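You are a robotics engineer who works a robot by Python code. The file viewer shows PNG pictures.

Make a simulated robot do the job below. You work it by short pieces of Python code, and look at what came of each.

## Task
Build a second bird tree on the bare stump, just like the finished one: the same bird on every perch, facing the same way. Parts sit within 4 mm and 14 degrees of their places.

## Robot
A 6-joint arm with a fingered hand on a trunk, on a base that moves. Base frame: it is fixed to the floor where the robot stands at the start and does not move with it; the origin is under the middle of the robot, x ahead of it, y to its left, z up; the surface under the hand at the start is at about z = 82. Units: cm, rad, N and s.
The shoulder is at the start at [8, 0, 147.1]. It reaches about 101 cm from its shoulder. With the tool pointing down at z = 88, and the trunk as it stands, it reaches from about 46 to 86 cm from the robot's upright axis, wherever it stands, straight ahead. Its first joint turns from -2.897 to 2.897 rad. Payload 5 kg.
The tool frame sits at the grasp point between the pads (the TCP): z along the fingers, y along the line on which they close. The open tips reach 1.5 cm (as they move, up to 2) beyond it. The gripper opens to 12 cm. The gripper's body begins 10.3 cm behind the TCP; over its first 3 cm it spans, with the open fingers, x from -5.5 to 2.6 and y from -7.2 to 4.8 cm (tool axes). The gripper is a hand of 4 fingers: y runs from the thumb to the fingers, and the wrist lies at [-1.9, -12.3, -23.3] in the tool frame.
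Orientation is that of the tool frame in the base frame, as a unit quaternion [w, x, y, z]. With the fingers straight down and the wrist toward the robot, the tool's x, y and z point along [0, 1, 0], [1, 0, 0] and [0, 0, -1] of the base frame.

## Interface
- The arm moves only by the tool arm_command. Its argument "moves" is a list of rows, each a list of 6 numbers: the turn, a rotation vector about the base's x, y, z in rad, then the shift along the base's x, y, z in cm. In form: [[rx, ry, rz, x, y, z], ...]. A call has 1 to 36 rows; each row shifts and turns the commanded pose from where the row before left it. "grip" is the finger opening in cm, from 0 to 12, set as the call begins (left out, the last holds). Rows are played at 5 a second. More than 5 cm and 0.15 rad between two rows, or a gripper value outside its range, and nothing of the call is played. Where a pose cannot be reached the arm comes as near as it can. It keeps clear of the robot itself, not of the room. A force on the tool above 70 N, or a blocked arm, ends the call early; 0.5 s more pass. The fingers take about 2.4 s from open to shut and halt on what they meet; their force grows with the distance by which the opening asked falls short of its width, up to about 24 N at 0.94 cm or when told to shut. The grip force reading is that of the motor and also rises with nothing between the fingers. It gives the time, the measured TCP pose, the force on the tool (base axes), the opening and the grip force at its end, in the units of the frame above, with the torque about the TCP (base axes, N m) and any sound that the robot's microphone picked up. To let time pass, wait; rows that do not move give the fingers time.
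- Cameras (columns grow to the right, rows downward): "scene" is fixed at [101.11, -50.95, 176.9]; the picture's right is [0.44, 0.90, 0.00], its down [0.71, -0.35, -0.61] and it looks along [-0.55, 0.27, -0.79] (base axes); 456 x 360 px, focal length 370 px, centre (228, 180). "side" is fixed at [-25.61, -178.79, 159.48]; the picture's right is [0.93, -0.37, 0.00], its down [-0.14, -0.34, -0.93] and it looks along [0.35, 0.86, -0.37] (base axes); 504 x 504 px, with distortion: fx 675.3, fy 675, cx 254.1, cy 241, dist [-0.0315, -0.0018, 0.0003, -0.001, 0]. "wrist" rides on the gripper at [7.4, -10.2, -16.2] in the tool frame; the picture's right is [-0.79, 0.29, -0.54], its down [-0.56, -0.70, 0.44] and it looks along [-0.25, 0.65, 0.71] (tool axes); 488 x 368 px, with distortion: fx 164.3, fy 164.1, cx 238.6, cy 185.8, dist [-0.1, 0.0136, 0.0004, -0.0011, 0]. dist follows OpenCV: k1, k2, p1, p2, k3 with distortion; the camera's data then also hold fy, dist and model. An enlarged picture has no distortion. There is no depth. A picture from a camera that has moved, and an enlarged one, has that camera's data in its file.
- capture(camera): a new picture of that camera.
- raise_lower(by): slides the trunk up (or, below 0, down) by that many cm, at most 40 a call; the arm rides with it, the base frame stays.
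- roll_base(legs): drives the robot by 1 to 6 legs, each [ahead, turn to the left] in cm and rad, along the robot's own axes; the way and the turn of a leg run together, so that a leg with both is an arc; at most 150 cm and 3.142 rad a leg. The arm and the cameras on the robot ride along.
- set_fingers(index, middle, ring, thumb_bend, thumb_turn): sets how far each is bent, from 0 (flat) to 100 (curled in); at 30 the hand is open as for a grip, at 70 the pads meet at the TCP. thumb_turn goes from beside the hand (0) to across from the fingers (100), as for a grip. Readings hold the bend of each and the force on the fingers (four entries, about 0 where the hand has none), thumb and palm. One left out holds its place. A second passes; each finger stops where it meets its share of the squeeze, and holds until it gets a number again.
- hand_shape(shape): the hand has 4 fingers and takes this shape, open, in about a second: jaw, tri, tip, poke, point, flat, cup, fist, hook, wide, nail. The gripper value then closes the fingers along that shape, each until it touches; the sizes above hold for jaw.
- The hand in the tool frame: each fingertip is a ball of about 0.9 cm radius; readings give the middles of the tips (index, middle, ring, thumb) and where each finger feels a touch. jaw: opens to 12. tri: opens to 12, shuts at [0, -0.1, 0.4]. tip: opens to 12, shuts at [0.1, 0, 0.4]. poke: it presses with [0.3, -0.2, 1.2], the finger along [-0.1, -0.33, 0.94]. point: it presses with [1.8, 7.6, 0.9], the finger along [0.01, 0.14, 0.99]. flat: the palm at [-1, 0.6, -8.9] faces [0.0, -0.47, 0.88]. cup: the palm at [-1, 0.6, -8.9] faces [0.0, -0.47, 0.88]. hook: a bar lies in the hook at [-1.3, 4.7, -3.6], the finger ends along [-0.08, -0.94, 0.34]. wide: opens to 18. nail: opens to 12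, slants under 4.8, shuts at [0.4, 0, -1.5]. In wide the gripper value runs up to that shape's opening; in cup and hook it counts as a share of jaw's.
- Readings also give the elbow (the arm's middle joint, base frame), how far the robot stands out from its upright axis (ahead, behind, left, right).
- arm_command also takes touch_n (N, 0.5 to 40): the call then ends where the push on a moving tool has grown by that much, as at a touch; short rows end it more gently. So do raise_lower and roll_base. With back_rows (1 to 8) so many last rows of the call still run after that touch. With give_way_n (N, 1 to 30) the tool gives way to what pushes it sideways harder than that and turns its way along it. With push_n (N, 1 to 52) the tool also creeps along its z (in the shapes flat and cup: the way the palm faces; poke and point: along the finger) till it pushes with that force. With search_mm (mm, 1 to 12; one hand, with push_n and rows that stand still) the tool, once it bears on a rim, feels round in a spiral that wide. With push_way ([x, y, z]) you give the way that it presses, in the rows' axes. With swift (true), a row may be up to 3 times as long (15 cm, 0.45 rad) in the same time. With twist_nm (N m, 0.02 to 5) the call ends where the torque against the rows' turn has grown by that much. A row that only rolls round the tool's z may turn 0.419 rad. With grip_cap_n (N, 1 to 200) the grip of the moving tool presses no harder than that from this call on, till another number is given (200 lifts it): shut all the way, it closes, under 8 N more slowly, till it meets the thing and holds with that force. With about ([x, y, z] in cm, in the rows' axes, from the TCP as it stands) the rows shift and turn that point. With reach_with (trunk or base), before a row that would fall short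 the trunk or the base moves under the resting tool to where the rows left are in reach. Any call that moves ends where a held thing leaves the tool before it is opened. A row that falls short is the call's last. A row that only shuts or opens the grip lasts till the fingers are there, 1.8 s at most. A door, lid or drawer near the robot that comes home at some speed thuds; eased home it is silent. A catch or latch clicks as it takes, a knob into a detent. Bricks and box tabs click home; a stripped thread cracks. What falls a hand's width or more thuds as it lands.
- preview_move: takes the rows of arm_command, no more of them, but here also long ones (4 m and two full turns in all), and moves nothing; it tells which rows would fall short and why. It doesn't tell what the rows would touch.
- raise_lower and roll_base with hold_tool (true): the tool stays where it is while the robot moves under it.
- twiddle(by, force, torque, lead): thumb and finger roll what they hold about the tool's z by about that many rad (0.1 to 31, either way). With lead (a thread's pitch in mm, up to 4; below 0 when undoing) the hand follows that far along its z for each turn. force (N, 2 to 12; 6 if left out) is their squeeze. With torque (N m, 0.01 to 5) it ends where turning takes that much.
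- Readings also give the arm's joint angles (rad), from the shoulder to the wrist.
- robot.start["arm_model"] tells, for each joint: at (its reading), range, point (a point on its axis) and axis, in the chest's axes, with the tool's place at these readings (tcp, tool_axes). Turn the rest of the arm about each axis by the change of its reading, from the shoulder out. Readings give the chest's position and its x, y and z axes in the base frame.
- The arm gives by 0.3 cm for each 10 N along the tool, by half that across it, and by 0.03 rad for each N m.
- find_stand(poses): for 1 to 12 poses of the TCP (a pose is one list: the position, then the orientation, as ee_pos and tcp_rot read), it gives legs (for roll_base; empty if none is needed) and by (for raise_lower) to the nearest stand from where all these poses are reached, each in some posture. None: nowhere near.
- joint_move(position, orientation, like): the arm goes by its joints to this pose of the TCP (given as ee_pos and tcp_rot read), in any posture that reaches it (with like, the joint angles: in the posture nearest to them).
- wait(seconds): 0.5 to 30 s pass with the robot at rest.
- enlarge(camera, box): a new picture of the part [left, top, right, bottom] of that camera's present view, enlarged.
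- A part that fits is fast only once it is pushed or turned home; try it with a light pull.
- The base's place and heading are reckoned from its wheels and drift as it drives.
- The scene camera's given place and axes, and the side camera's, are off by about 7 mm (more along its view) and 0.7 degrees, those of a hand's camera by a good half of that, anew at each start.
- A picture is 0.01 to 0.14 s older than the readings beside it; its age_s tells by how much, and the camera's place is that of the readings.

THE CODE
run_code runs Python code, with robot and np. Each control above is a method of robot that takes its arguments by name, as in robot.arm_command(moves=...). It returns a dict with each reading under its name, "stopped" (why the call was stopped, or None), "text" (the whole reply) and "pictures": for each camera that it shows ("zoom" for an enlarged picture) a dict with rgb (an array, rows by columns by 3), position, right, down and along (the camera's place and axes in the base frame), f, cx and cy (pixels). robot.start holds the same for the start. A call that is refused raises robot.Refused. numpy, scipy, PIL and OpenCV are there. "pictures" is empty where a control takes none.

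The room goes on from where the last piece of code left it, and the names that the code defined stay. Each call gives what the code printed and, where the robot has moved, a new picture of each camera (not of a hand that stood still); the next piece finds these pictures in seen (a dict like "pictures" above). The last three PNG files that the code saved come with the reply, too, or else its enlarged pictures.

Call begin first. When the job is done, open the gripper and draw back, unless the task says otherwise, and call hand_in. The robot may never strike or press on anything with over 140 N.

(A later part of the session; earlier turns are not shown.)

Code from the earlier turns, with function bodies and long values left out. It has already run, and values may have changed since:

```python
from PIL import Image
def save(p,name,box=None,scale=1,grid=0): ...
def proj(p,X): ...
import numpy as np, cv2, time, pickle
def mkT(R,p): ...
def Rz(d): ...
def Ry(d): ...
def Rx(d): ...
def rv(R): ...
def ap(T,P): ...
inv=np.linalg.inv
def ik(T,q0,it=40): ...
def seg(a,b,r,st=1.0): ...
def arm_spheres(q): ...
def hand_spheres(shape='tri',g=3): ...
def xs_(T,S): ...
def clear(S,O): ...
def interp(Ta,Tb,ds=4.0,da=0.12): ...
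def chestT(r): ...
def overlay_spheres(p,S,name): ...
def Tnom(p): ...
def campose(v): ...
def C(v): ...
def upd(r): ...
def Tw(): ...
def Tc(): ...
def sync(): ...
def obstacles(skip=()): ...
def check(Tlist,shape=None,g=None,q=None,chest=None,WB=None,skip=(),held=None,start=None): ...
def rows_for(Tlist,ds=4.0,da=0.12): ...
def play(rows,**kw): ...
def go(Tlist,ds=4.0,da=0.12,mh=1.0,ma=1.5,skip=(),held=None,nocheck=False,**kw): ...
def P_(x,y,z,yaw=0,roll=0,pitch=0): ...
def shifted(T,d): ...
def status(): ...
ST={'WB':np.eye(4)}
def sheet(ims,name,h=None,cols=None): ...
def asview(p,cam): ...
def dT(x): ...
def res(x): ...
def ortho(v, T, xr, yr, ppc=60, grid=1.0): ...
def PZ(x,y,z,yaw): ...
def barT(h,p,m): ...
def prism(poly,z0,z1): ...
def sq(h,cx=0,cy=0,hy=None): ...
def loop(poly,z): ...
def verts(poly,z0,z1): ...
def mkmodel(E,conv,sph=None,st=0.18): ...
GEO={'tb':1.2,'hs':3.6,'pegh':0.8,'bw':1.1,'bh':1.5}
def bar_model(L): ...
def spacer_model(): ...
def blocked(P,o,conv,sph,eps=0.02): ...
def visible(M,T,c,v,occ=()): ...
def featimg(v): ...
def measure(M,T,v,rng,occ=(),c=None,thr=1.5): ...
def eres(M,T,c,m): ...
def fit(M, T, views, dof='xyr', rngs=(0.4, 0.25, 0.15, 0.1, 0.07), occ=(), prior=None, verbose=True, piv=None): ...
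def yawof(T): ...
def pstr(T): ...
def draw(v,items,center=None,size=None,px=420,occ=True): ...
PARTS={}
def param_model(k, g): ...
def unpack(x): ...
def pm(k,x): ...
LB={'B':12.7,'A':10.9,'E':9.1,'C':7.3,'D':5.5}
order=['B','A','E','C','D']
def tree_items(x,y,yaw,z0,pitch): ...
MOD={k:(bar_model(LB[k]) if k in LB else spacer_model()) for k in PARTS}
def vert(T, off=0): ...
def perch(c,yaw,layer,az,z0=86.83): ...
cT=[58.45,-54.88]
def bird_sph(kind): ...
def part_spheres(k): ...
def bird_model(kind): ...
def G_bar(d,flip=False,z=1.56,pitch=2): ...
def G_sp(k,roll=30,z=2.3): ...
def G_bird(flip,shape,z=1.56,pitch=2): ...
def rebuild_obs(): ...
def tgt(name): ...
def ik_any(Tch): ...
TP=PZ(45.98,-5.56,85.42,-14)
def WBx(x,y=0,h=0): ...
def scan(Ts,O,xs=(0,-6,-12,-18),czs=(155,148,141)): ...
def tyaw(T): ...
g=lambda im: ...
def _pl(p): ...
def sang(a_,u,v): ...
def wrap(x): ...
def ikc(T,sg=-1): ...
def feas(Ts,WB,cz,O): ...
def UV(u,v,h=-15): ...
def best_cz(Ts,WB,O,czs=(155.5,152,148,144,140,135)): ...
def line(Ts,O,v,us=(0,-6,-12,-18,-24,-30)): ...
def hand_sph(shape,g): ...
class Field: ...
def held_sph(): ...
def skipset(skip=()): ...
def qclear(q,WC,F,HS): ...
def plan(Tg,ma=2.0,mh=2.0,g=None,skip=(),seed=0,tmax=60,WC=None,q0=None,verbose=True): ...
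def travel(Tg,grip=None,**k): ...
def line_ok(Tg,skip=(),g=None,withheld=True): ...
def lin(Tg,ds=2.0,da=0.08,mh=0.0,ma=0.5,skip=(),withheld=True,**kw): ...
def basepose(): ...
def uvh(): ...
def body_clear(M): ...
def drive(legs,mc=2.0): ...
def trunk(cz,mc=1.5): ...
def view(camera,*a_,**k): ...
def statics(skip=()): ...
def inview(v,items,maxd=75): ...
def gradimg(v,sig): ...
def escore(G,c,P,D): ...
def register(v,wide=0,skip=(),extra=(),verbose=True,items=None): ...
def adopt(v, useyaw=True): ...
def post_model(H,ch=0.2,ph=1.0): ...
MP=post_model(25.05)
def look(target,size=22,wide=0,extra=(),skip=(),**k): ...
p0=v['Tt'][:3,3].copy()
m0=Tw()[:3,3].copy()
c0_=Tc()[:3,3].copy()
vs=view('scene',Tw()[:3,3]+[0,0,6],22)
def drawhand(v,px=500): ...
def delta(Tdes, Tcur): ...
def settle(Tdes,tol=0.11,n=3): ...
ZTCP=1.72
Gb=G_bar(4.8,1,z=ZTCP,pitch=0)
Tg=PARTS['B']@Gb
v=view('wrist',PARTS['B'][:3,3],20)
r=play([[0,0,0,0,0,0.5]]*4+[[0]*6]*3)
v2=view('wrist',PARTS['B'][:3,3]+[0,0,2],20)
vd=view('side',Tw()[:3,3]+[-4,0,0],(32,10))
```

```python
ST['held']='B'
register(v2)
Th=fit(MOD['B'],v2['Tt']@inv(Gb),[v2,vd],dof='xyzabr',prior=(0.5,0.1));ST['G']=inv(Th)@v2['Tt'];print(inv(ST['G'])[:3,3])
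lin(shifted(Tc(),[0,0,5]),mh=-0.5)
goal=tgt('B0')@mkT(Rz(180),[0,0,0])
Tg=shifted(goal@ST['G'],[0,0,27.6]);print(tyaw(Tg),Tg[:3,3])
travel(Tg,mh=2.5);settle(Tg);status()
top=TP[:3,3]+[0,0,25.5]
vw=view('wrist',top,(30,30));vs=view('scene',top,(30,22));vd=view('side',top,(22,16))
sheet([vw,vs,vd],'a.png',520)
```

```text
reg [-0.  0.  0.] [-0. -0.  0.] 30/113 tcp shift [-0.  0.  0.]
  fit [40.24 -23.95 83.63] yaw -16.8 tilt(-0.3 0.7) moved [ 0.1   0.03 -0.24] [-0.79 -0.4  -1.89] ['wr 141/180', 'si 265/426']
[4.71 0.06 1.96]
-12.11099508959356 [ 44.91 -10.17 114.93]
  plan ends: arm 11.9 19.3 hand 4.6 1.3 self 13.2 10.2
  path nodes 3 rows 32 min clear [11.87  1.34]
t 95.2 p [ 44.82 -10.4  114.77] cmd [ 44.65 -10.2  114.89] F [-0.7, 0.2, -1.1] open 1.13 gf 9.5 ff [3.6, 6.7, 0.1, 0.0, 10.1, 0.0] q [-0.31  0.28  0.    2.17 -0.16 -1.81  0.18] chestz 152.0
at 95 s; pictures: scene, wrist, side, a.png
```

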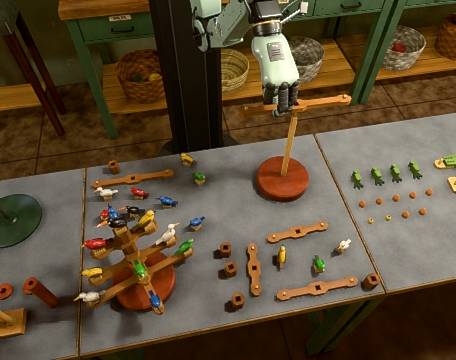

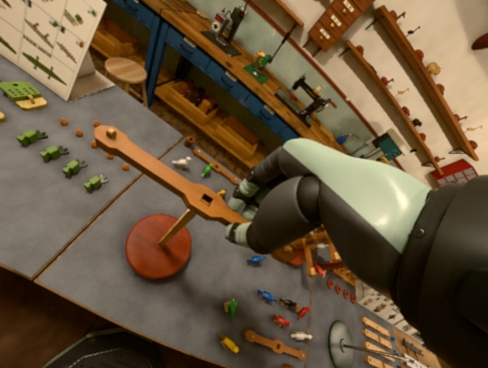

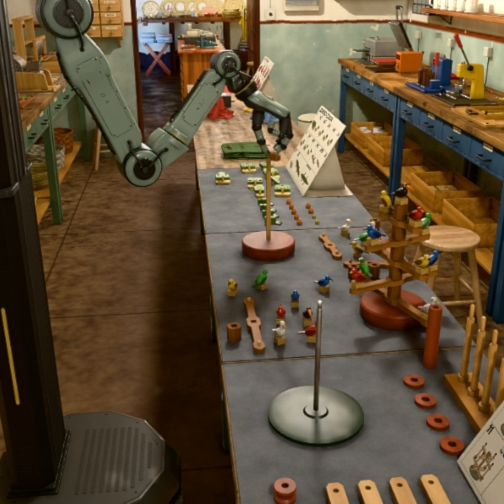

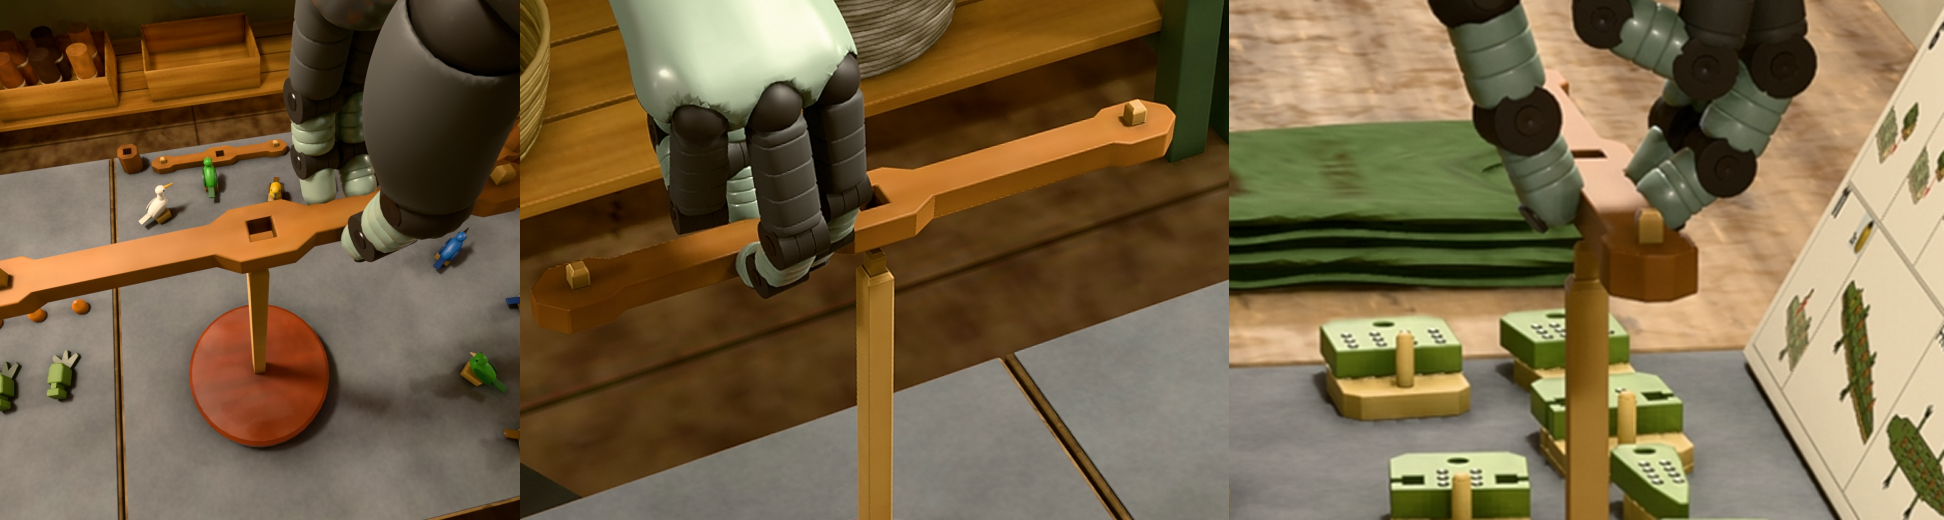

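```python
Th=Tw()@inv(ST['G'])
register(vw,wide=0.6,extra=[(MOD['B'],Th)])
vs2=view('scene',TP[:3,3]+[0,0,6],(8,14));vd2=view('side',TP[:3,3]+[0,0,9],(6,22))
Th=fit(MOD['B'],vw['Tt']@inv(ST['G']),[vw,vs,vd],dof='xyzabr')
for vv in ([vw],[vs,vd]): fit(MOD['B'],Th,vv,dof='xyzabr',rngs=(0.15,0.1,0.07))
TP2=fit(MP,TP,[vw,vs,vd,vs2,vd2],dof='xyzabr',occ=[(MOD['B'],Th)],piv=[0,0,25],rngs=(0.2,0.12,0.07,0.05));print(ap(TP2,[0,0,25.05]))
it=[(MOD['B'],Th),(MP,TP2)]
sheet([draw(vw,it,top+[0,0,1],7,450),draw(vs,it,top+[0,0,1],7,450),draw(vd,it,top+[0,0,1],7,450),draw(vw,it,TP[:3,3],7,450)],'a.png')
```

```text
reg [-0.   -0.15 -0.02] [ 0.06  0.07 -0.09] 641/1252 tcp shift [-0.04 -0.15 -0.04]
  fit [45.75 -5.73 112.93] yaw -103.9 tilt(2.0 1.7) moved [-0.09  0.21  0.11] [-1.67  1.99 -0.01] ['wr 186/261', 'sc 222/365', 'si 61/195']
  fit [45.95 -5.87 112.71] yaw -104.4 tilt(-0.7 3.4) moved [ 0.2  -0.14 -0.22] [-1.79 -2.7  -0.39] ['wr 211/273']
  fit [45.75 -5.72 112.95] yaw -104.0 tilt(2.3 1.5) moved [0.   0.01 0.01] [ 0.1   0.28 -0.08] ['sc 225/365', 'si 62/197']
  fit [46.00 -5.56 85.45] yaw -15.1 tilt(-0.0 -0.0) moved [ 0.02 -0.01  0.03] [ 0.02 -0.02 -1.08] ['wr 134/224', 'sc 134/170', 'si 65/93', 'sc 123/149', 'si 179/183']
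[ 46.    -5.57 110.5 ]
at 95 s; pictures: a.png
```

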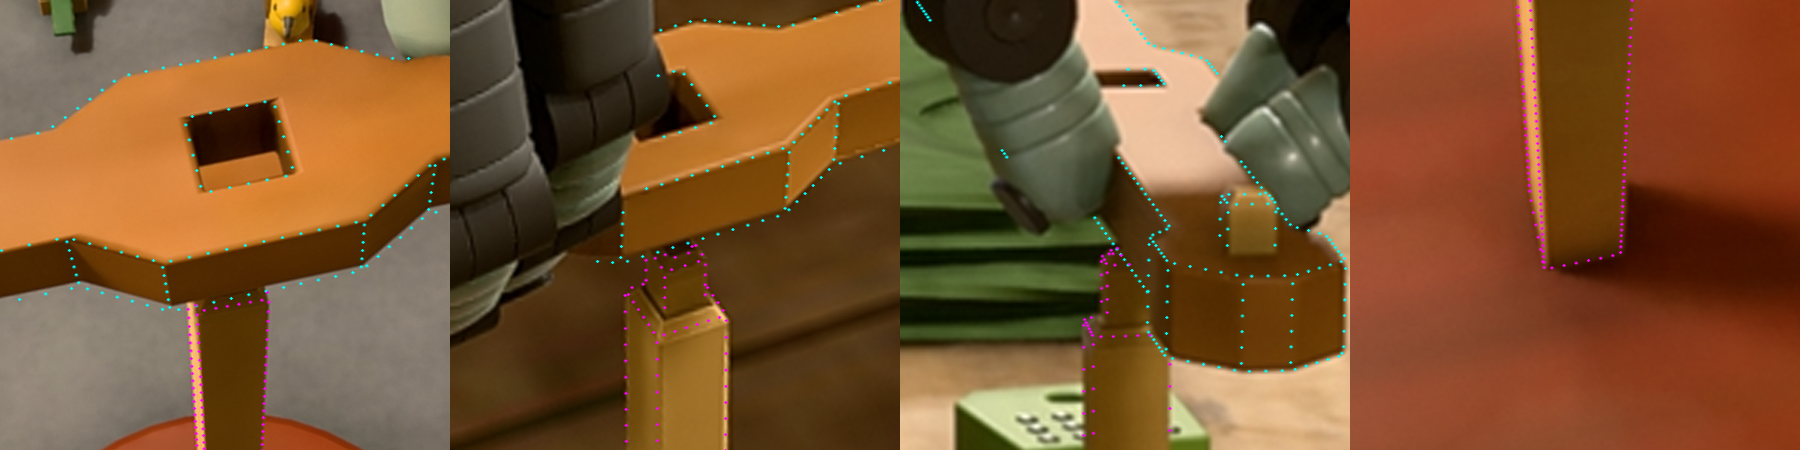

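```python
TP=PZ(46.0,-5.565,85.45,-15);rebuild_obs()
for tb in (1.25,1.3,1.35,1.4):
    GEO['tb']=tb;M=bar_model(12.7);print(tb)
    T=fit(M,shifted(Th,[0,0,1.4-tb]),[vw,vs,vd],dof='xyzabr',rngs=(0.2,0.12,0.07,0.05));T1=fit(M,T,[vw],dof='xyzabr',rngs=(0.15,0.1,0.07,0.05))
GEO['tb']=1.3;M=bar_model(12.7);T=fit(M,shifted(Th,[0,0,.1]),[vw,vs,vd],dof='xyzabr',rngs=(0.2,0.12,0.07,0.05))
sheet([draw(vw,[(M,T)],top+[0,2,1],(18,6),400),draw(vs,[(M,T)],top+[0,0,2],(32,10),400)],'a.png',cols=1)
```

```text
1.25
  fit [45.78 -5.75 113.06] yaw -103.8 tilt(1.1 1.8) moved [ 0.03 -0.02 -0.02] [-0.19 -0.84  0.1 ] ['wr 234/253', 'sc 286/353', 'si 45/186']
  fit [45.77 -5.76 113.06] yaw -103.7 tilt(1.7 1.5) moved [-0.01 -0.01 -0.01] [0.37 0.53 0.12] ['wr 238/253']
1.3
  fit [45.78 -5.74 113.03] yaw -103.9 tilt(1.2 1.8) moved [ 0.03 -0.01 -0.01] [-0.17 -0.81  0.08] ['wr 232/254', 'sc 292/353', 'si 40/188']
  fit [45.83 -5.79 112.93] yaw -103.9 tilt(1.0 2.0) moved [ 0.05 -0.05 -0.09] [-0.16 -0.21 -0.02] ['wr 229/254']
1.35
  fit [45.75 -5.73 112.98] yaw -103.9 tilt(1.9 1.6) moved [ 0.    0.   -0.01] [ 0.05 -0.11 -0.02] ['wr 193/254', 'sc 260/353', 'si 59/189']
  fit [45.91 -5.84 112.79] yaw -104.2 tilt(0.1 2.8) moved [ 0.16 -0.12 -0.19] [-1.23 -1.75 -0.22] ['wr 221/262']
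1.4
  fit [45.74 -5.73 112.93] yaw -103.9 tilt(2.0 1.6) moved [-0. -0.  0.] [ 0.    0.04 -0.  ] ['wr 194/261', 'sc 225/365', 'si 63/197']
  fit [45.95 -5.87 112.73] yaw -104.5 tilt(-1.0 3.6) moved [ 0.21 -0.14 -0.2 ] [-1.99 -3.   -0.41] ['wr 209/273']
  fit [45.78 -5.74 113.03] yaw -103.9 tilt(1.2 1.8) moved [ 0.03 -0.01 -0.01] [-0.17 -0.81  0.08] ['wr 232/254', 'sc 292/353', 'si 40/188']
at 95 s; pictures: a.png
```

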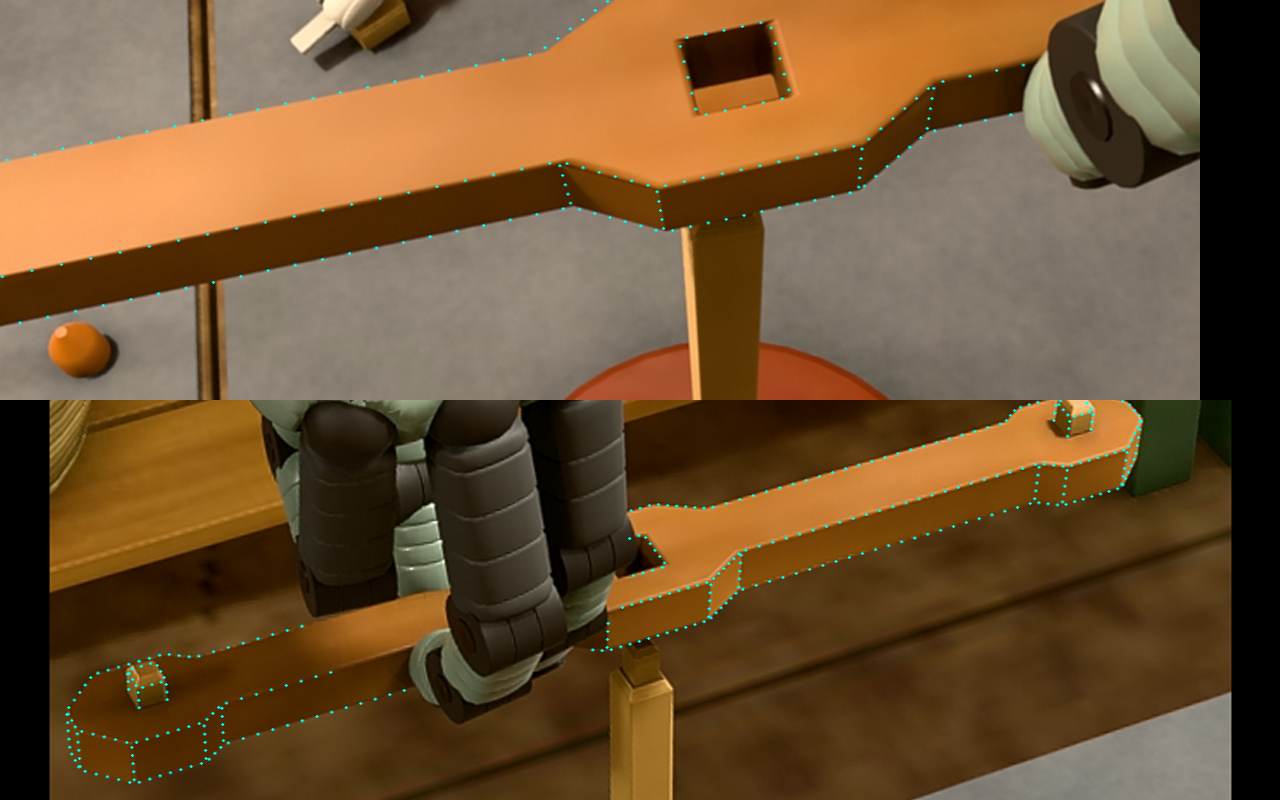

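```python
lib=r'''
def lift_bottom(M,z):
    M['P'][:,2]=np.maximum(M['P'][:,2],z);return M
GEO.update(tb=1.4,hs=3.6)
for k in PARTS:
    if k in LB: MOD[k]=lift_bottom(bar_model(LB[k]),0.12)
    elif k[0]=='s': MOD[k]=lift_bottom(spacer_model(),0.1)
def measure_held(focus=None,wsize=26,fsize=None,wide=0.45,show=True,name='a.png',zoom=7,cams=('scene','side'),extra_show=()):
    k=ST['held'];Th=Tw()@inv(ST['G']);focus=Th[:3,3] if focus is None else focus
    fs=fsize or ((2*LB[k]+6,14) if k in LB else (10,12))
    vw=view('wrist',focus,wsize);register(vw,wide=wide,extra=[(MOD[k],Th)])
    vv=[vw]+[view(c,focus,fs) for c in cams]
    occ=[it for it in statics() if np.linalg.norm(it[1][:2,3]-Th[:2,3])<16]
    Th=fit(MOD[k],vw['Tt']@inv(ST['G']),vv,dof='xyzabr',occ=occ,prior=(0.4,0.08),rngs=(0.3,0.2,0.12,0.07,0.05))
    ST['G']=inv(Th)@vw['Tt'];ST['Th']=Th;ST['Thc']=Tc().copy();ST['vv']=vv
    if show: sheet([draw(v,[(MOD[k],Th)]+occ,focus,zoom,400) for v in vv],name)
    return Th
def move_part(Tdes,Th=None,**kw):
    # shift the commanded pose so that the held part goes from its last measured pose to Tdes
    Th=ST['Th'] if Th is None else Th
    Tg=Tdes@inv(Th)@ST['Thc'];return play(rows_for([Tg],kw.pop('ds',0.6),0.03)+[[0]*6]*kw.pop('rest',2),**kw)
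def perr(Th,Td): 
    print('  part-goal',Th[:3,3]-Td[:3,3],'rot',np.degrees(rv(Th[:3,:3]@Td[:3,:3].T)))
'''
open('lib9.py','w').write(lib); exec(lib)
TREE1=[]
for i,k in enumerate(order):
    TREE1+=[(MOD[k],PZ(*cT,85.42+5.03*i,5+90*((i+1)%2))),(MOD['s1'],PZ(*cT,86.84+5.03*i,5))]
Th=fit(MOD['B'],T@PZ(0,0,-.1,0),[vw,vs,vd],dof='xyzabr',rngs=(0.12,0.07,0.05));ST['Th']=Th;ST['Thc']=Tc().copy();ST['G']=inv(Th)@vw['Tt']
goal=tgt('B0')@mkT(Rz(180),[0,0,0])
r=move_part(shifted(goal,[0,0,26.5]));status()
Th=measure_held(top);perr(Th,goal)
```

```text
fit [45.78 -5.75 112.92] yaw -103.9 tilt(1.1 1.9) moved [ 0.   -0.   -0.01] [-0.03 -0.09  0.01] ['wr 238/261', 'sc 302/365', 'si 43/191']
t 96.1 p [ 44.96 -10.04 113.72] cmd [ 44.75 -10.05 113.75] F [0.1, 0.6, 0.2] open 1.13 gf 10.1 ff [3.6, 6.7, 0.0, 0.0, 10.3, 0.0] q [-0.3   0.26  0.    2.17 -0.14 -1.76  0.22] chestz 152.0
  reg [-0.04 -0.16  0.08] [0.04 0.03 0.03] 654/1216 tcp shift [-0.04 -0.14  0.07]
  fit [46.06 -5.57 112.04] yaw -105.4 tilt(0.4 -0.4) moved [ 0.02 -0.23 -0.12] [ 0.3   0.33 -0.43] ['wr 194/217', 'sc 308/366', 'si 32/185']
  part-goal [ 0.06 -0.01 26.59] rot [ 0.37  0.44 -0.39]
at 96 s; pictures: scene, wrist, side, a.png
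```

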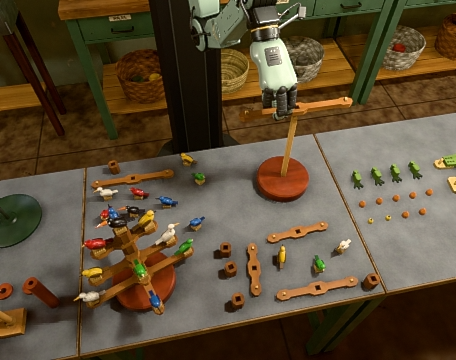

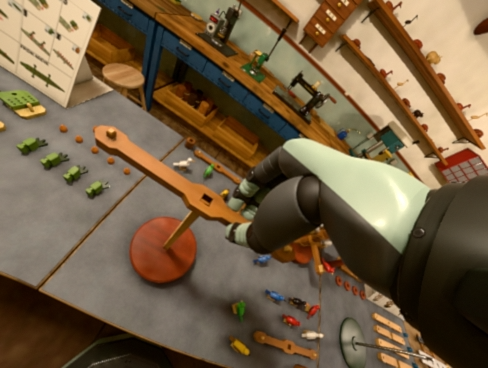

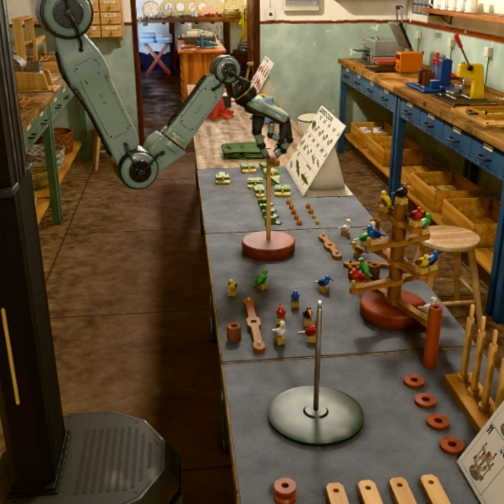

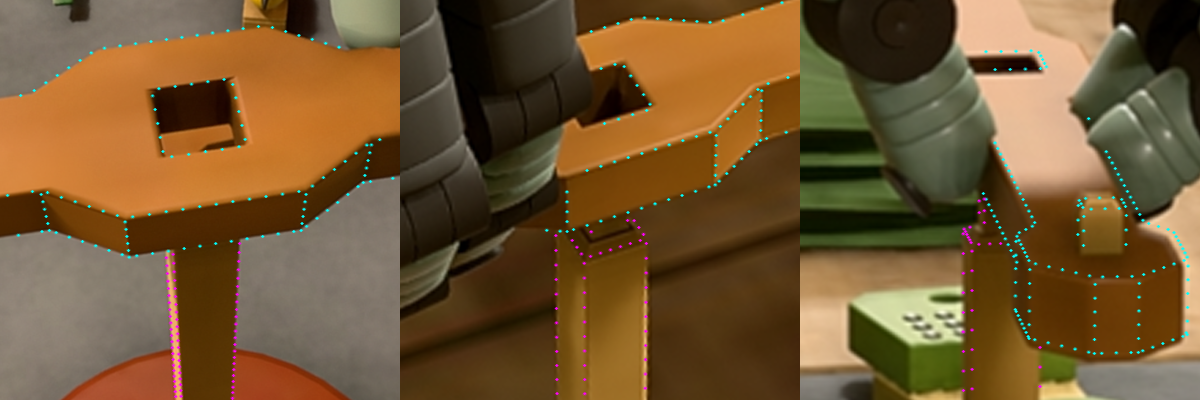

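```python
def step(d,n=1,rest=2,**kw):
    r=play([[0,0,0]+list(ST['WB'][:3,:3].T@np.array(d,float)/n)]*n+[[0]*6]*rest,**kw)
    Th=Tw()@inv(ST['G']) if ST['held'] else Tw()
    print('  part',Th[:3,3],'F',r.get('mean force',r['contact_force']),'tq',r['torque'],'ff',[r['finger forces'][i] for i in(0,1,2,4)],'op',r['opening']);return r
step([-0.04,0,-1.1],3)
for i in range(6):
    r=step([0,0,-0.2],1,3)
    if r['mean force'][2]>1.5: break
Th=measure_held(top);perr(Th,goal)
```

```text
part [ 46.01  -5.46 110.89] F [0.06, -0.04, -0.41] tq [-0.03, 0.01, 0.01] ff [3.9, 5.6, 0.1, 9.6] op 1.16
  part [ 45.97  -5.41 110.64] F [-0.12, -0.14, -0.76] tq [-0.03, 0.01, -0.03] ff [4.0, 5.7, 0.0, 9.6] op 1.16
  part [ 46.1   -5.51 110.35] F [0.11, 0.06, -0.21] tq [-0.01, 0.03, 0.01] ff [3.9, 5.7, 0.0, 9.6] op 1.16
  part [ 45.99  -5.58 110.16] F [0.26, 0.08, -0.3] tq [-0.04, 0.0, -0.03] ff [4.1, 5.7, 0.0, 9.6] op 1.16
  part [ 45.99  -5.38 110.  ] F [0.25, -0.4, -0.15] tq [-0.01, 0.04, 0.0] ff [4.6, 5.5, 0.0, 9.9] op 1.15
  part [ 46.07  -5.35 109.8 ] F [0.08, -0.73, 0.23] tq [-0.05, 0.0, 0.0] ff [4.7, 5.4, 0.1, 9.9] op 1.15
  part [ 46.    -5.49 109.7 ] F [0.46, -0.67, -0.65] tq [-0.02, 0.02, -0.01] ff [4.9, 5.4, 0.0, 9.8] op 1.15
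  reg [ 0.08 -0.19  0.03] [ 0.11 -0.06  0.06] 784/1218 tcp shift [ 0.1  -0.15  0.02]
  fit [45.98 -5.52 109.75] yaw -105.8 tilt(0.9 -2.0) moved [-0.12  0.12  0.02] [ 1.53  0.56 -0.42] ['wr 216/255', 'sc 297/366', 'si 82/168']
  part-goal [-0.02  0.05 24.3 ] rot [ 1.97  0.91 -0.77]
at 103 s; pictures: scene, wrist, side, a.png
```

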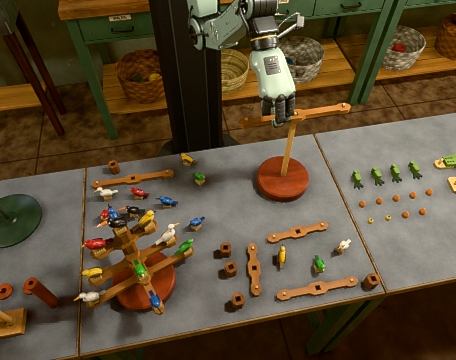

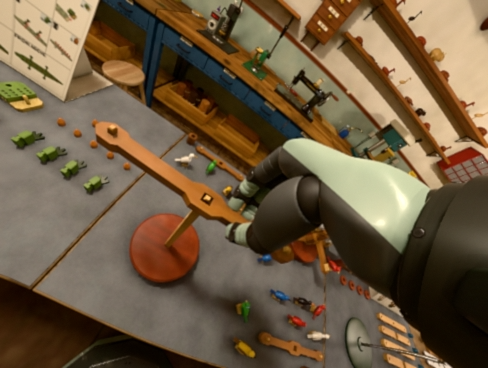

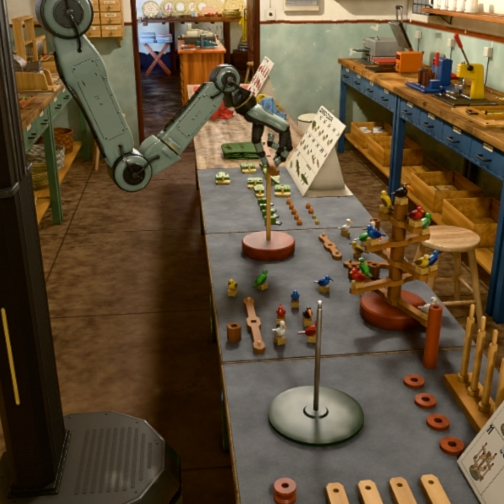

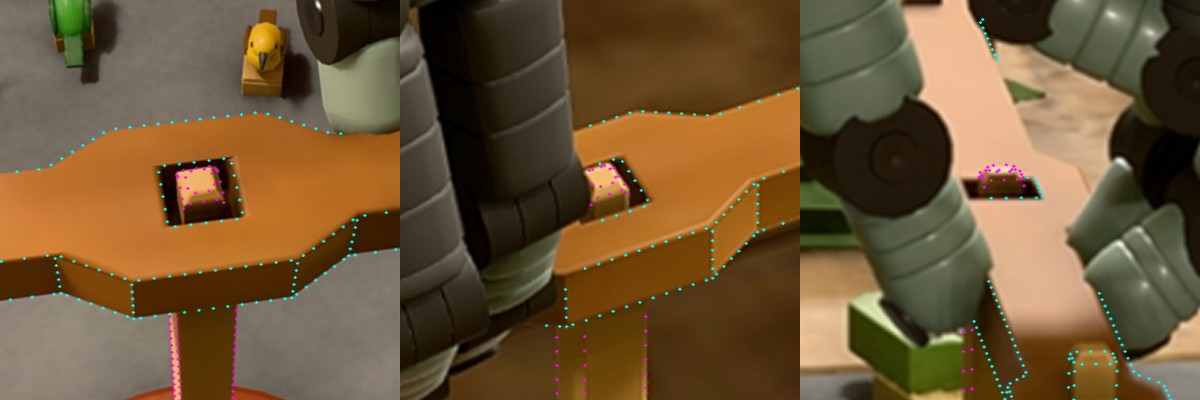

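```python
move_part(shifted(goal,[0,-0.04,24.0]),grip_cap_n=18,grip=0)
for i in range(2):
    r=step([0,0,-1.5],5,3,touch_n=3)
    if r['stopped']: break
Th=measure_held();perr(Th,goal)
vs2=view('scene',TP[:3,3]+[0,0,6],(8,14));vd2=view('side',TP[:3,3]+[0,0,9],(6,22))
fit(MP,TP,[vs2,vd2],dof='xyabr',rngs=(0.2,0.12,0.07,0.05));
```

```text
part [ 45.94  -5.38 107.76] F [0.17, 0.28, -0.38] tq [0.01, 0.02, -0.02] ff [8.9, 9.2, 0.1, 18.0] op 1.12
  part [ 46.05  -5.29 106.29] F [0.14, -0.13, -0.51] tq [0.01, 0.01, -0.02] ff [8.6, 9.3, 0.1, 18.1] op 1.12
  reg [-0. -0. -0.] [0. 0. 0.] 346/1208 tcp shift [0. 0. 0.]
  fit [46.02 -5.56 106.45] yaw -104.5 tilt(-0.3 -0.0) moved [-0.03 -0.27  0.16] [ 0.34 -0.26  0.59] ['wr 145/226', 'sc 295/350', 'si 79/168']
  part-goal [ 0.02  0.   21.  ] rot [ 0.04 -0.28  0.5 ]
  fit [46.01 -5.55 85.45] yaw -15.1 tilt(-0.1 -0.1) moved [0.01 0.02 0.  ] [ 0.11 -0.1  -0.11] ['sc 123/149', 'si 161/183']
at 107 s; pictures: scene, wrist, side, a.png
```

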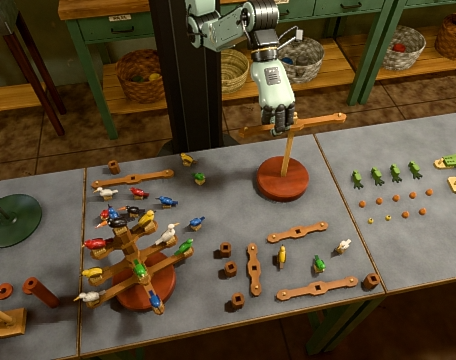

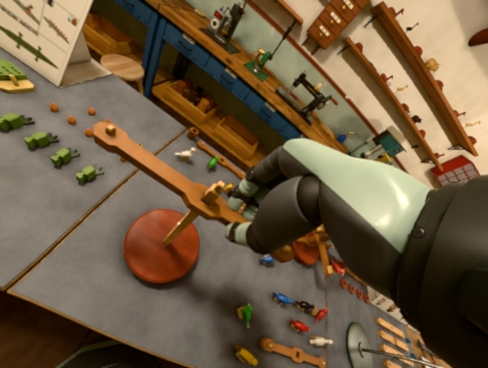

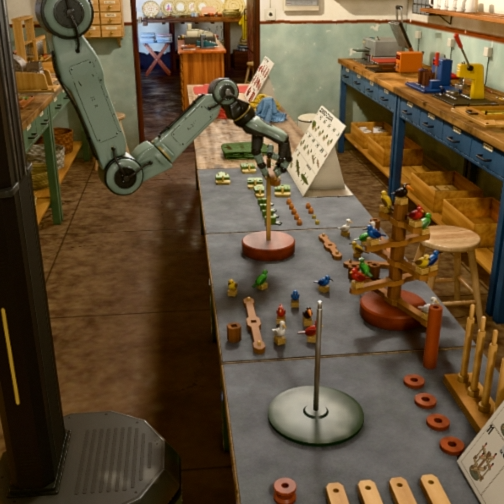

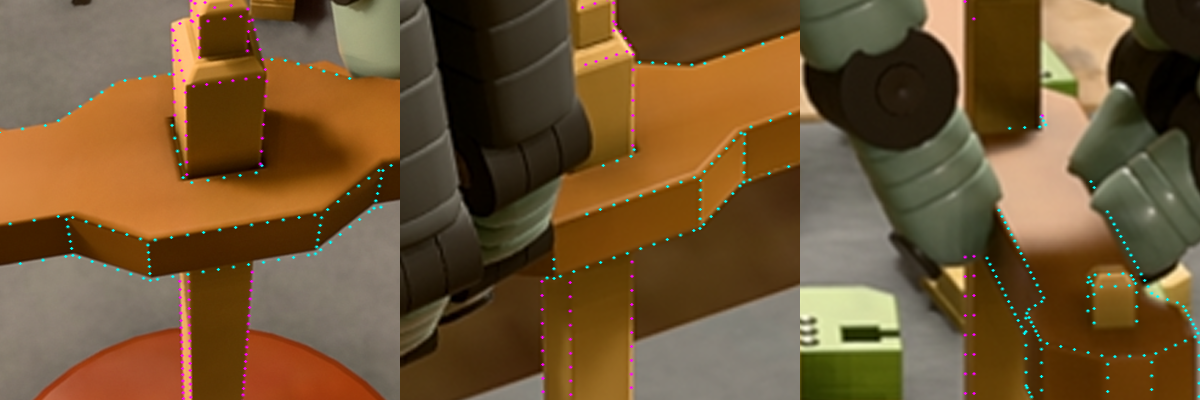

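```python
src=open('lib8.py').read().replace("e=least_squares(f,e,x_scale=[1,1,1,.03,.03,.03]).x","e=e+least_squares(lambda d:f(e+d),np.zeros(6),x_scale=[1,1,1,.03,.03,.03]).x");open('lib8.py','w').write(src);exec(src)
print(line_ok(shifted(Tc(),[0,0,-21]),withheld=False,skip=('stump',)))
for i in range(4):
    r=step([0,0,-2.5],6,3,touch_n=3)
    if r['stopped']: break
Th=measure_held();perr(Th,goal)
```

```text
[6.53 1.24 6.17 0.45]
  part [ 45.87  -5.74 104.08] F [0.76, 1.43, 0.1] tq [0.03, -0.02, 0.02] ff [8.7, 8.8, 0.1, 17.4] op 1.08
  part [ 45.84  -5.52 101.48] F [0.92, -0.26, 0.01] tq [0.02, -0.01, -0.06] ff [9.1, 9.4, 0.0, 17.4] op 0.99
  part [46.03 -5.72 98.88] F [-0.14, -0.32, -0.3] tq [-0.04, -0.03, -0.01] ff [8.1, 9.6, 0.0, 17.5] op 0.98
  part [45.92 -5.65 96.37] F [0.96, -0.24, -0.33] tq [-0.04, -0.03, -0.05] ff [9.3, 9.8, 0.0, 18.0] op 0.98
  reg [-0.03 -0.05 -0.04] [ 0.04 -0.07 -0.09] 822/1236 tcp shift [-0.02 -0.06 -0.03]
  fit [45.99 -5.56 96.12] yaw -104.7 tilt(-1.6 1.7) moved [ 0.08  0.14 -0.22] [-1.67 -1.34  0.08] ['wr 207/237', 'sc 294/347', 'si 89/152']
  part-goal [-0.01  0.   10.67] rot [-1.66 -1.59  0.33]
at 115 s; pictures: scene, wrist, side, a.png
```

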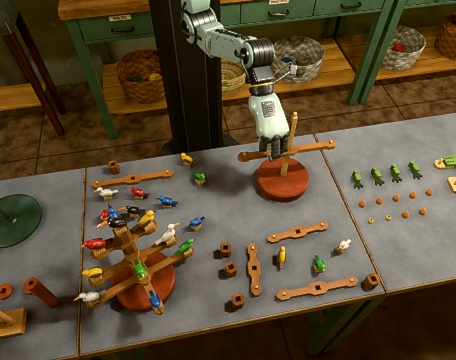

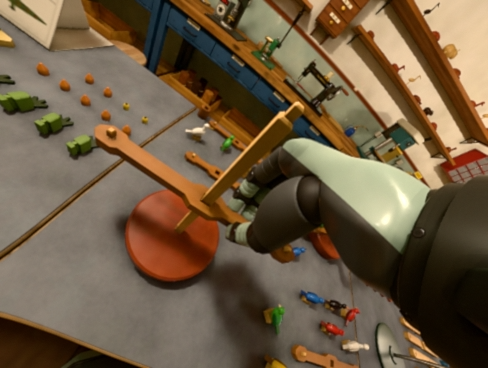

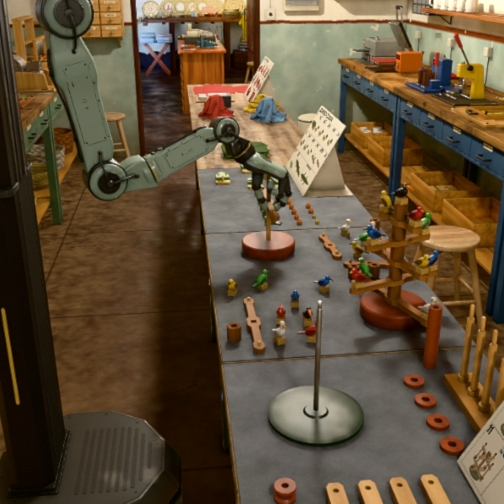

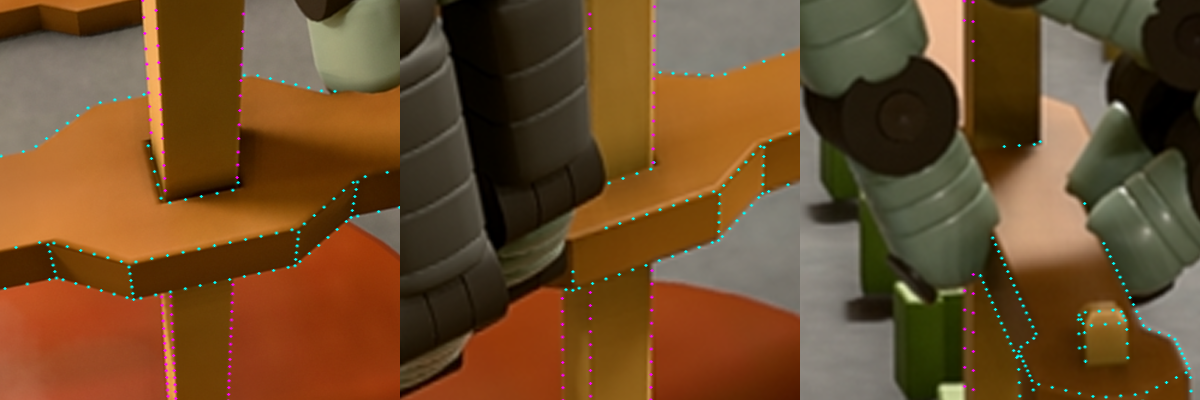

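```python
move_part(shifted(goal,[0.03,0,10.3]),rest=0)
for d,n in ((5,10),(4.6,10)):
    r=step([0,0,-d],n,2,touch_n=3)
    if r['stopped']: break
if not r['stopped']:
    for i in range(7):
        r=step([0,0,-0.2],1,3)
        if r['mean force'][2]>1.2: break
Th=measure_held();perr(Th,goal)
```

```text
part [46.06 -5.45 90.76] F [0.37, -0.31, -0.56] tq [-0.01, -0.01, 0.03] ff [8.1, 9.8, 0.1, 18.0] op 0.99
  part [46.01 -5.43 86.19] F [0.54, 0.07, -0.19] tq [-0.01, -0.03, 0.0] ff [8.5, 9.5, 0.0, 17.9] op 0.99
  part [46.02 -5.47 85.97] F [-0.34, 0.28, -0.58] tq [0.01, 0.01, -0.01] ff [8.4, 9.6, 0.0, 18.0] op 0.99
  part [46.07 -5.43 85.89] F [0.26, 0.11, -0.66] tq [-0.03, 0.03, 0.0] ff [8.4, 9.6, 0.0, 17.8] op 0.99
  part [46.14 -5.46 85.65] F [-0.08, 0.4, -0.98] tq [0.03, 0.0, 0.01] ff [8.4, 9.6, 0.0, 17.9] op 0.99
  part [46.03 -5.49 85.45] F [0.29, 0.99, -0.04] tq [-0.01, 0.0, -0.01] ff [8.5, 9.4, 0.0, 17.9] op 0.99
  part [46.12 -5.51 85.37] F [-0.27, 0.15, 2.29] tq [-0.02, 0.01, 0.0] ff [8.4, 9.5, 0.0, 18.4] op 0.96
  reg [ 0.11 -0.2  -0.01] [0.06 0.17 0.01] 439/554 tcp shift [ 0.06 -0.18 -0.05]
  fit [46.00 -5.62 85.46] yaw -104.4 tilt(0.2 -0.4) moved [-0.18  0.07  0.13] [0.4  0.45 0.34] ['wr 154/226', 'sc 288/336', 'si 105/153']
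  part-goal [-0.   -0.05  0.01] rot [0.37 0.22 0.65]
at 126 s; pictures: scene, wrist, side, a.png
```

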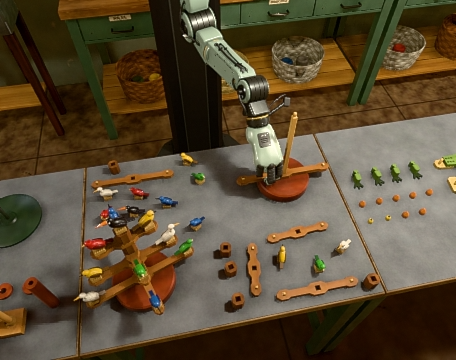

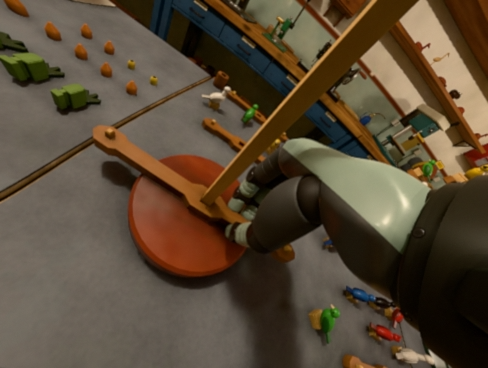

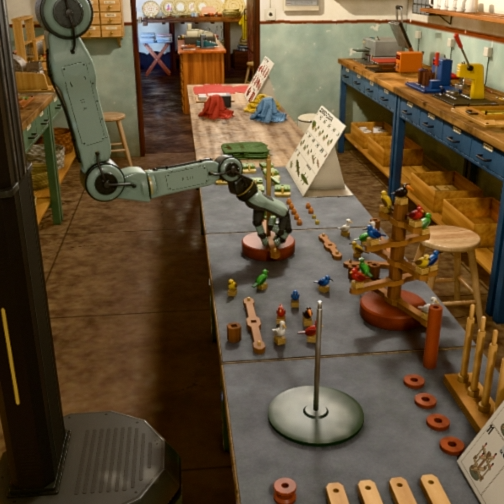

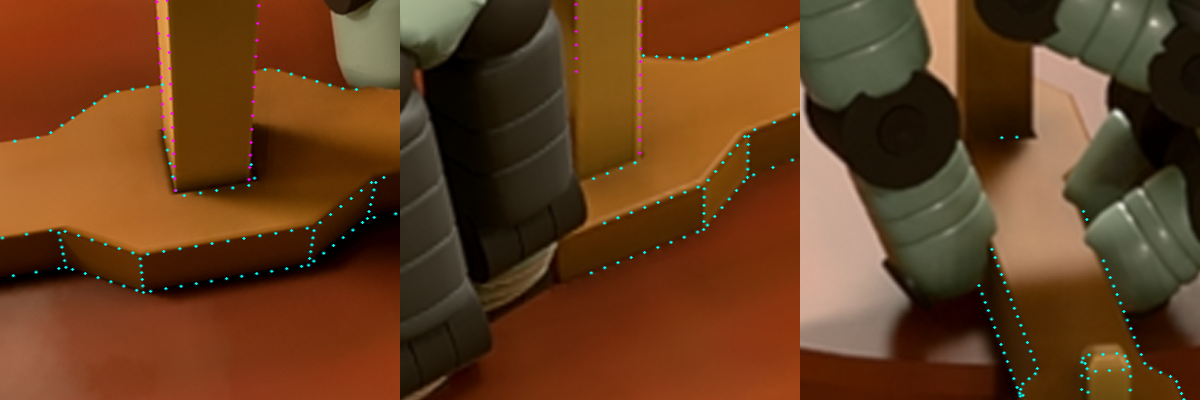

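```python
def release(g,up=4,away=(0,0,0),mh=-0.6):
    k=ST['held'];PARTS[k]=ST['Th'].copy();r=play([[0]*6]*4,grip=g);ST['held']=None;rebuild_obs()
    print('  released: opening',r['opening'],'ff',r['finger forces'])
    r=lin(shifted(Tc(),np.array(away)+[0,0,up]),ds=1.0,mh=mh,skip=(k,));return r
def refit(k,T=None,dof='xyzabr',wrist=True,show=True,name='b.png',zoom=None):
    T=PARTS[k] if T is None else T;fs=(2*LB[k]+6,14) if k in LB else (10,12);f_=T[:3,3]+[0,0,1]
    vv=[view(c,f_,fs) for c in('scene','side')]
    if wrist: vw=view('wrist',f_,24);register(vw,wide=0.45,skip=(k,),extra=[(MOD[k],T)]);vv=[vw]+vv
    occ=[it for it in statics((k,)) if np.linalg.norm(it[1][:2,3]-T[:2,3])<16]
    PARTS[k]=fit(MOD[k],T,vv,dof=dof,occ=occ,prior=(0.4,0.08),rngs=(0.3,0.2,0.12,0.07,0.05));rebuild_obs();ST['vv']=vv
    if show: sheet([draw(v,[(MOD[k],PARTS[k])],f_,zoom or (fs if k in LB else 8),330) for v in vv],name)
    return PARTS[k]
step([0,0,0.06],1,0)
release(4.0,5,-Tc()[:3,0]*1.5)
Gs=G_sp(3,30,z=2.5);Tg=PARTS['s1']@Gs
travel(shifted(Tg,[0,0,5]),grip=5.0);settle(shifted(Tg,[0,0,5]));status()
v=look(PARTS['s1'][:3,3]+[0,0,2],24,wide=0.6);adopt(v,False)
Image.fromarray(draw(v,inview(v,statics()),px=600)).save('a.png')
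refit('B',wrist=False);perr(PARTS['B'],goal)
```

```text
part [45.93 -5.44 85.52] F [0.1, 0.2, 0.6] tq [-0.01, 0.0, 0.01] ff [8.5, 9.6, 0.1, 17.7] op 0.96
  released: opening 3.93 ff [0.0, 0.0, 0.0, 0.0, 2.1, 0.0]
  plan ends: arm 7.3 15.0 hand 3.0 3.1 self 6.4 0.3
  path nodes 3 rows 30 min clear [8.6  3.15]
t 139.5 p [ 18.26 -51.66  89.85] cmd [ 18.19 -51.76  89.99] F [-0.7, 0.0, -0.3] open 4.78 gf 0.0 ff [0.0, 0.0, 0.1, 0.0, 0.1, 0.1] q [ 0.86 -0.2   0.    1.82  0.07 -0.81  0.67] chestz 152.1
  reg [-0.3   0.12 -0.01] [ 0.06  0.02 -0.04] 375/424 tcp shift [-0.32  0.13 -0.02]
  true-cmd [-0.25  0.23 -0.16] [-0.06  0.23 -0.07]
  fit [46.00 -5.61 85.41] yaw -104.1 tilt(-0.6 0.1) moved [ 0.01  0.01 -0.05] [-0.46 -0.83  0.25] ['sc 351/431', 'si 270/379']
  part-goal [ 0.   -0.04 -0.04] rot [-0.1  -0.61  0.89]
at 140 s; pictures: scene, wrist, side, a.png, b.png
```

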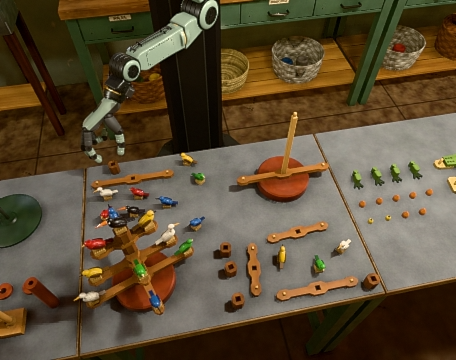

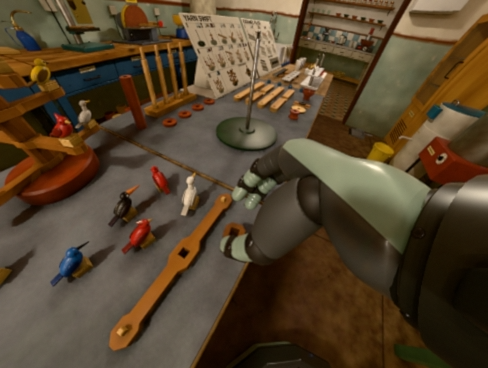

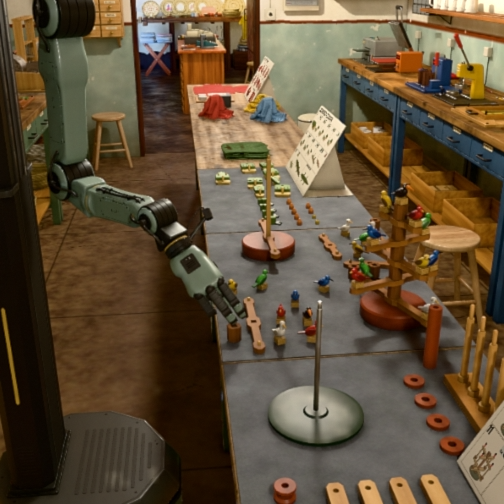

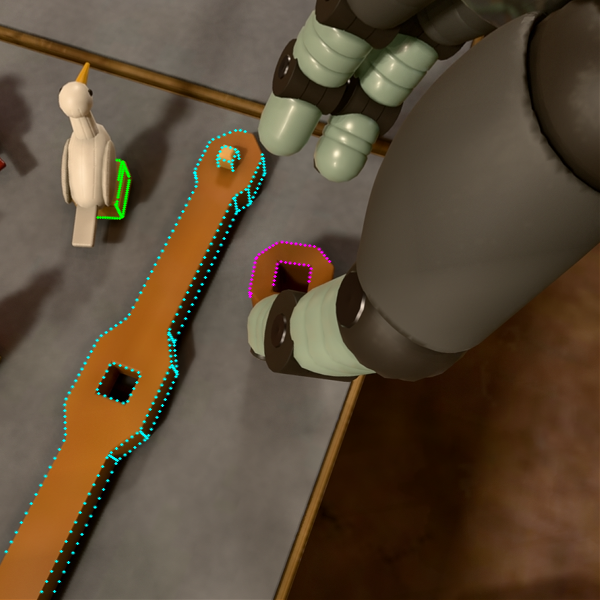

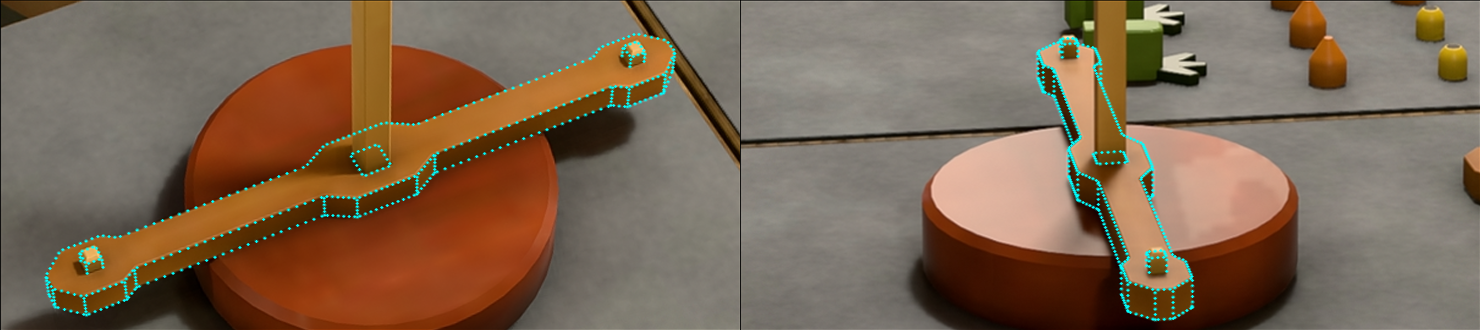

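```python
def grasp(k,G,cap,lift=3.0,mh=0.0,g=0):
    Tg=PARTS[k]@G
    lin(shifted(Tg,[0,0,0.35]),ds=1.0,skip=(k,),mh=mh);settle(shifted(Tg,[0,0,0.3]),n=1)
    r=play(rows_for([delta(Tg,Tw())])+[[0]*6]*2);print('  at grip',Tw()[:3,3]-Tg[:3,3],r['finger forces'])
    if max(r['finger forces'])>0.6: r=play([[0,0,0,0,0,0.1],[0]*6,[0]*6]);print('  raised',Tw()[:3,3]-Tg[:3,3],r['finger forces'])
    r=play([[0]*6]*7,grip=g,grip_cap_n=cap)
    if r['grasp_force']<0.7*cap: r=play([[0]*6]*6)
    print('  closed',r['opening'],r['grasp_force'],r['finger forces'],r['fingertips'],r.get('touch'))
    ST['held']=k;ST['G']=inv(PARTS[k])@Tw()
    n=int(lift/0.7)+1;r=play([[0,0,0,0,0,lift/n]]*n+[[0]*6]);print('  lifted',r['opening'],r['finger forces']);return r
grasp('s1',Gs,12,4)
Th=measure_held(wsize=22)
```

```text
at grip [-0.16  0.13 -0.02] [0.0, 0.1, 0.0, 0.1, 0.0, 0.1]
  closed 2.52 12.2 [5.2, 4.5, 0.0, 0.1, 10.5, 0.0] [[1.19, 2.06, 0.55], [-1.09, 2.09, 0.41], [-3.25, -0.59, -7.71], [0.03, -2.17, 0.27]] [[0.92, 1.48, 0.28], [-0.86, 1.44, 0.63], None, [-0.04, -1.55, 0.25]]
  lifted 2.52 [5.5, 4.4, 0.0, 0.0, 10.3, 0.1]
  reg [-0.01 -0.07  0.03] [ 0.05 -0.05 -0.07] 318/355 tcp shift [-0.01 -0.05  0.02]
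  fit [18.66 -51.67 85.84] yaw -1.2 tilt(-1.6 -0.5) moved [-0.04  0.13 -0.06] [ 0.41 -1.51  2.02] ['wr 99/100', 'sc 164/184', 'si 42/47']
at 146 s; pictures: scene, wrist, side, a.png
```

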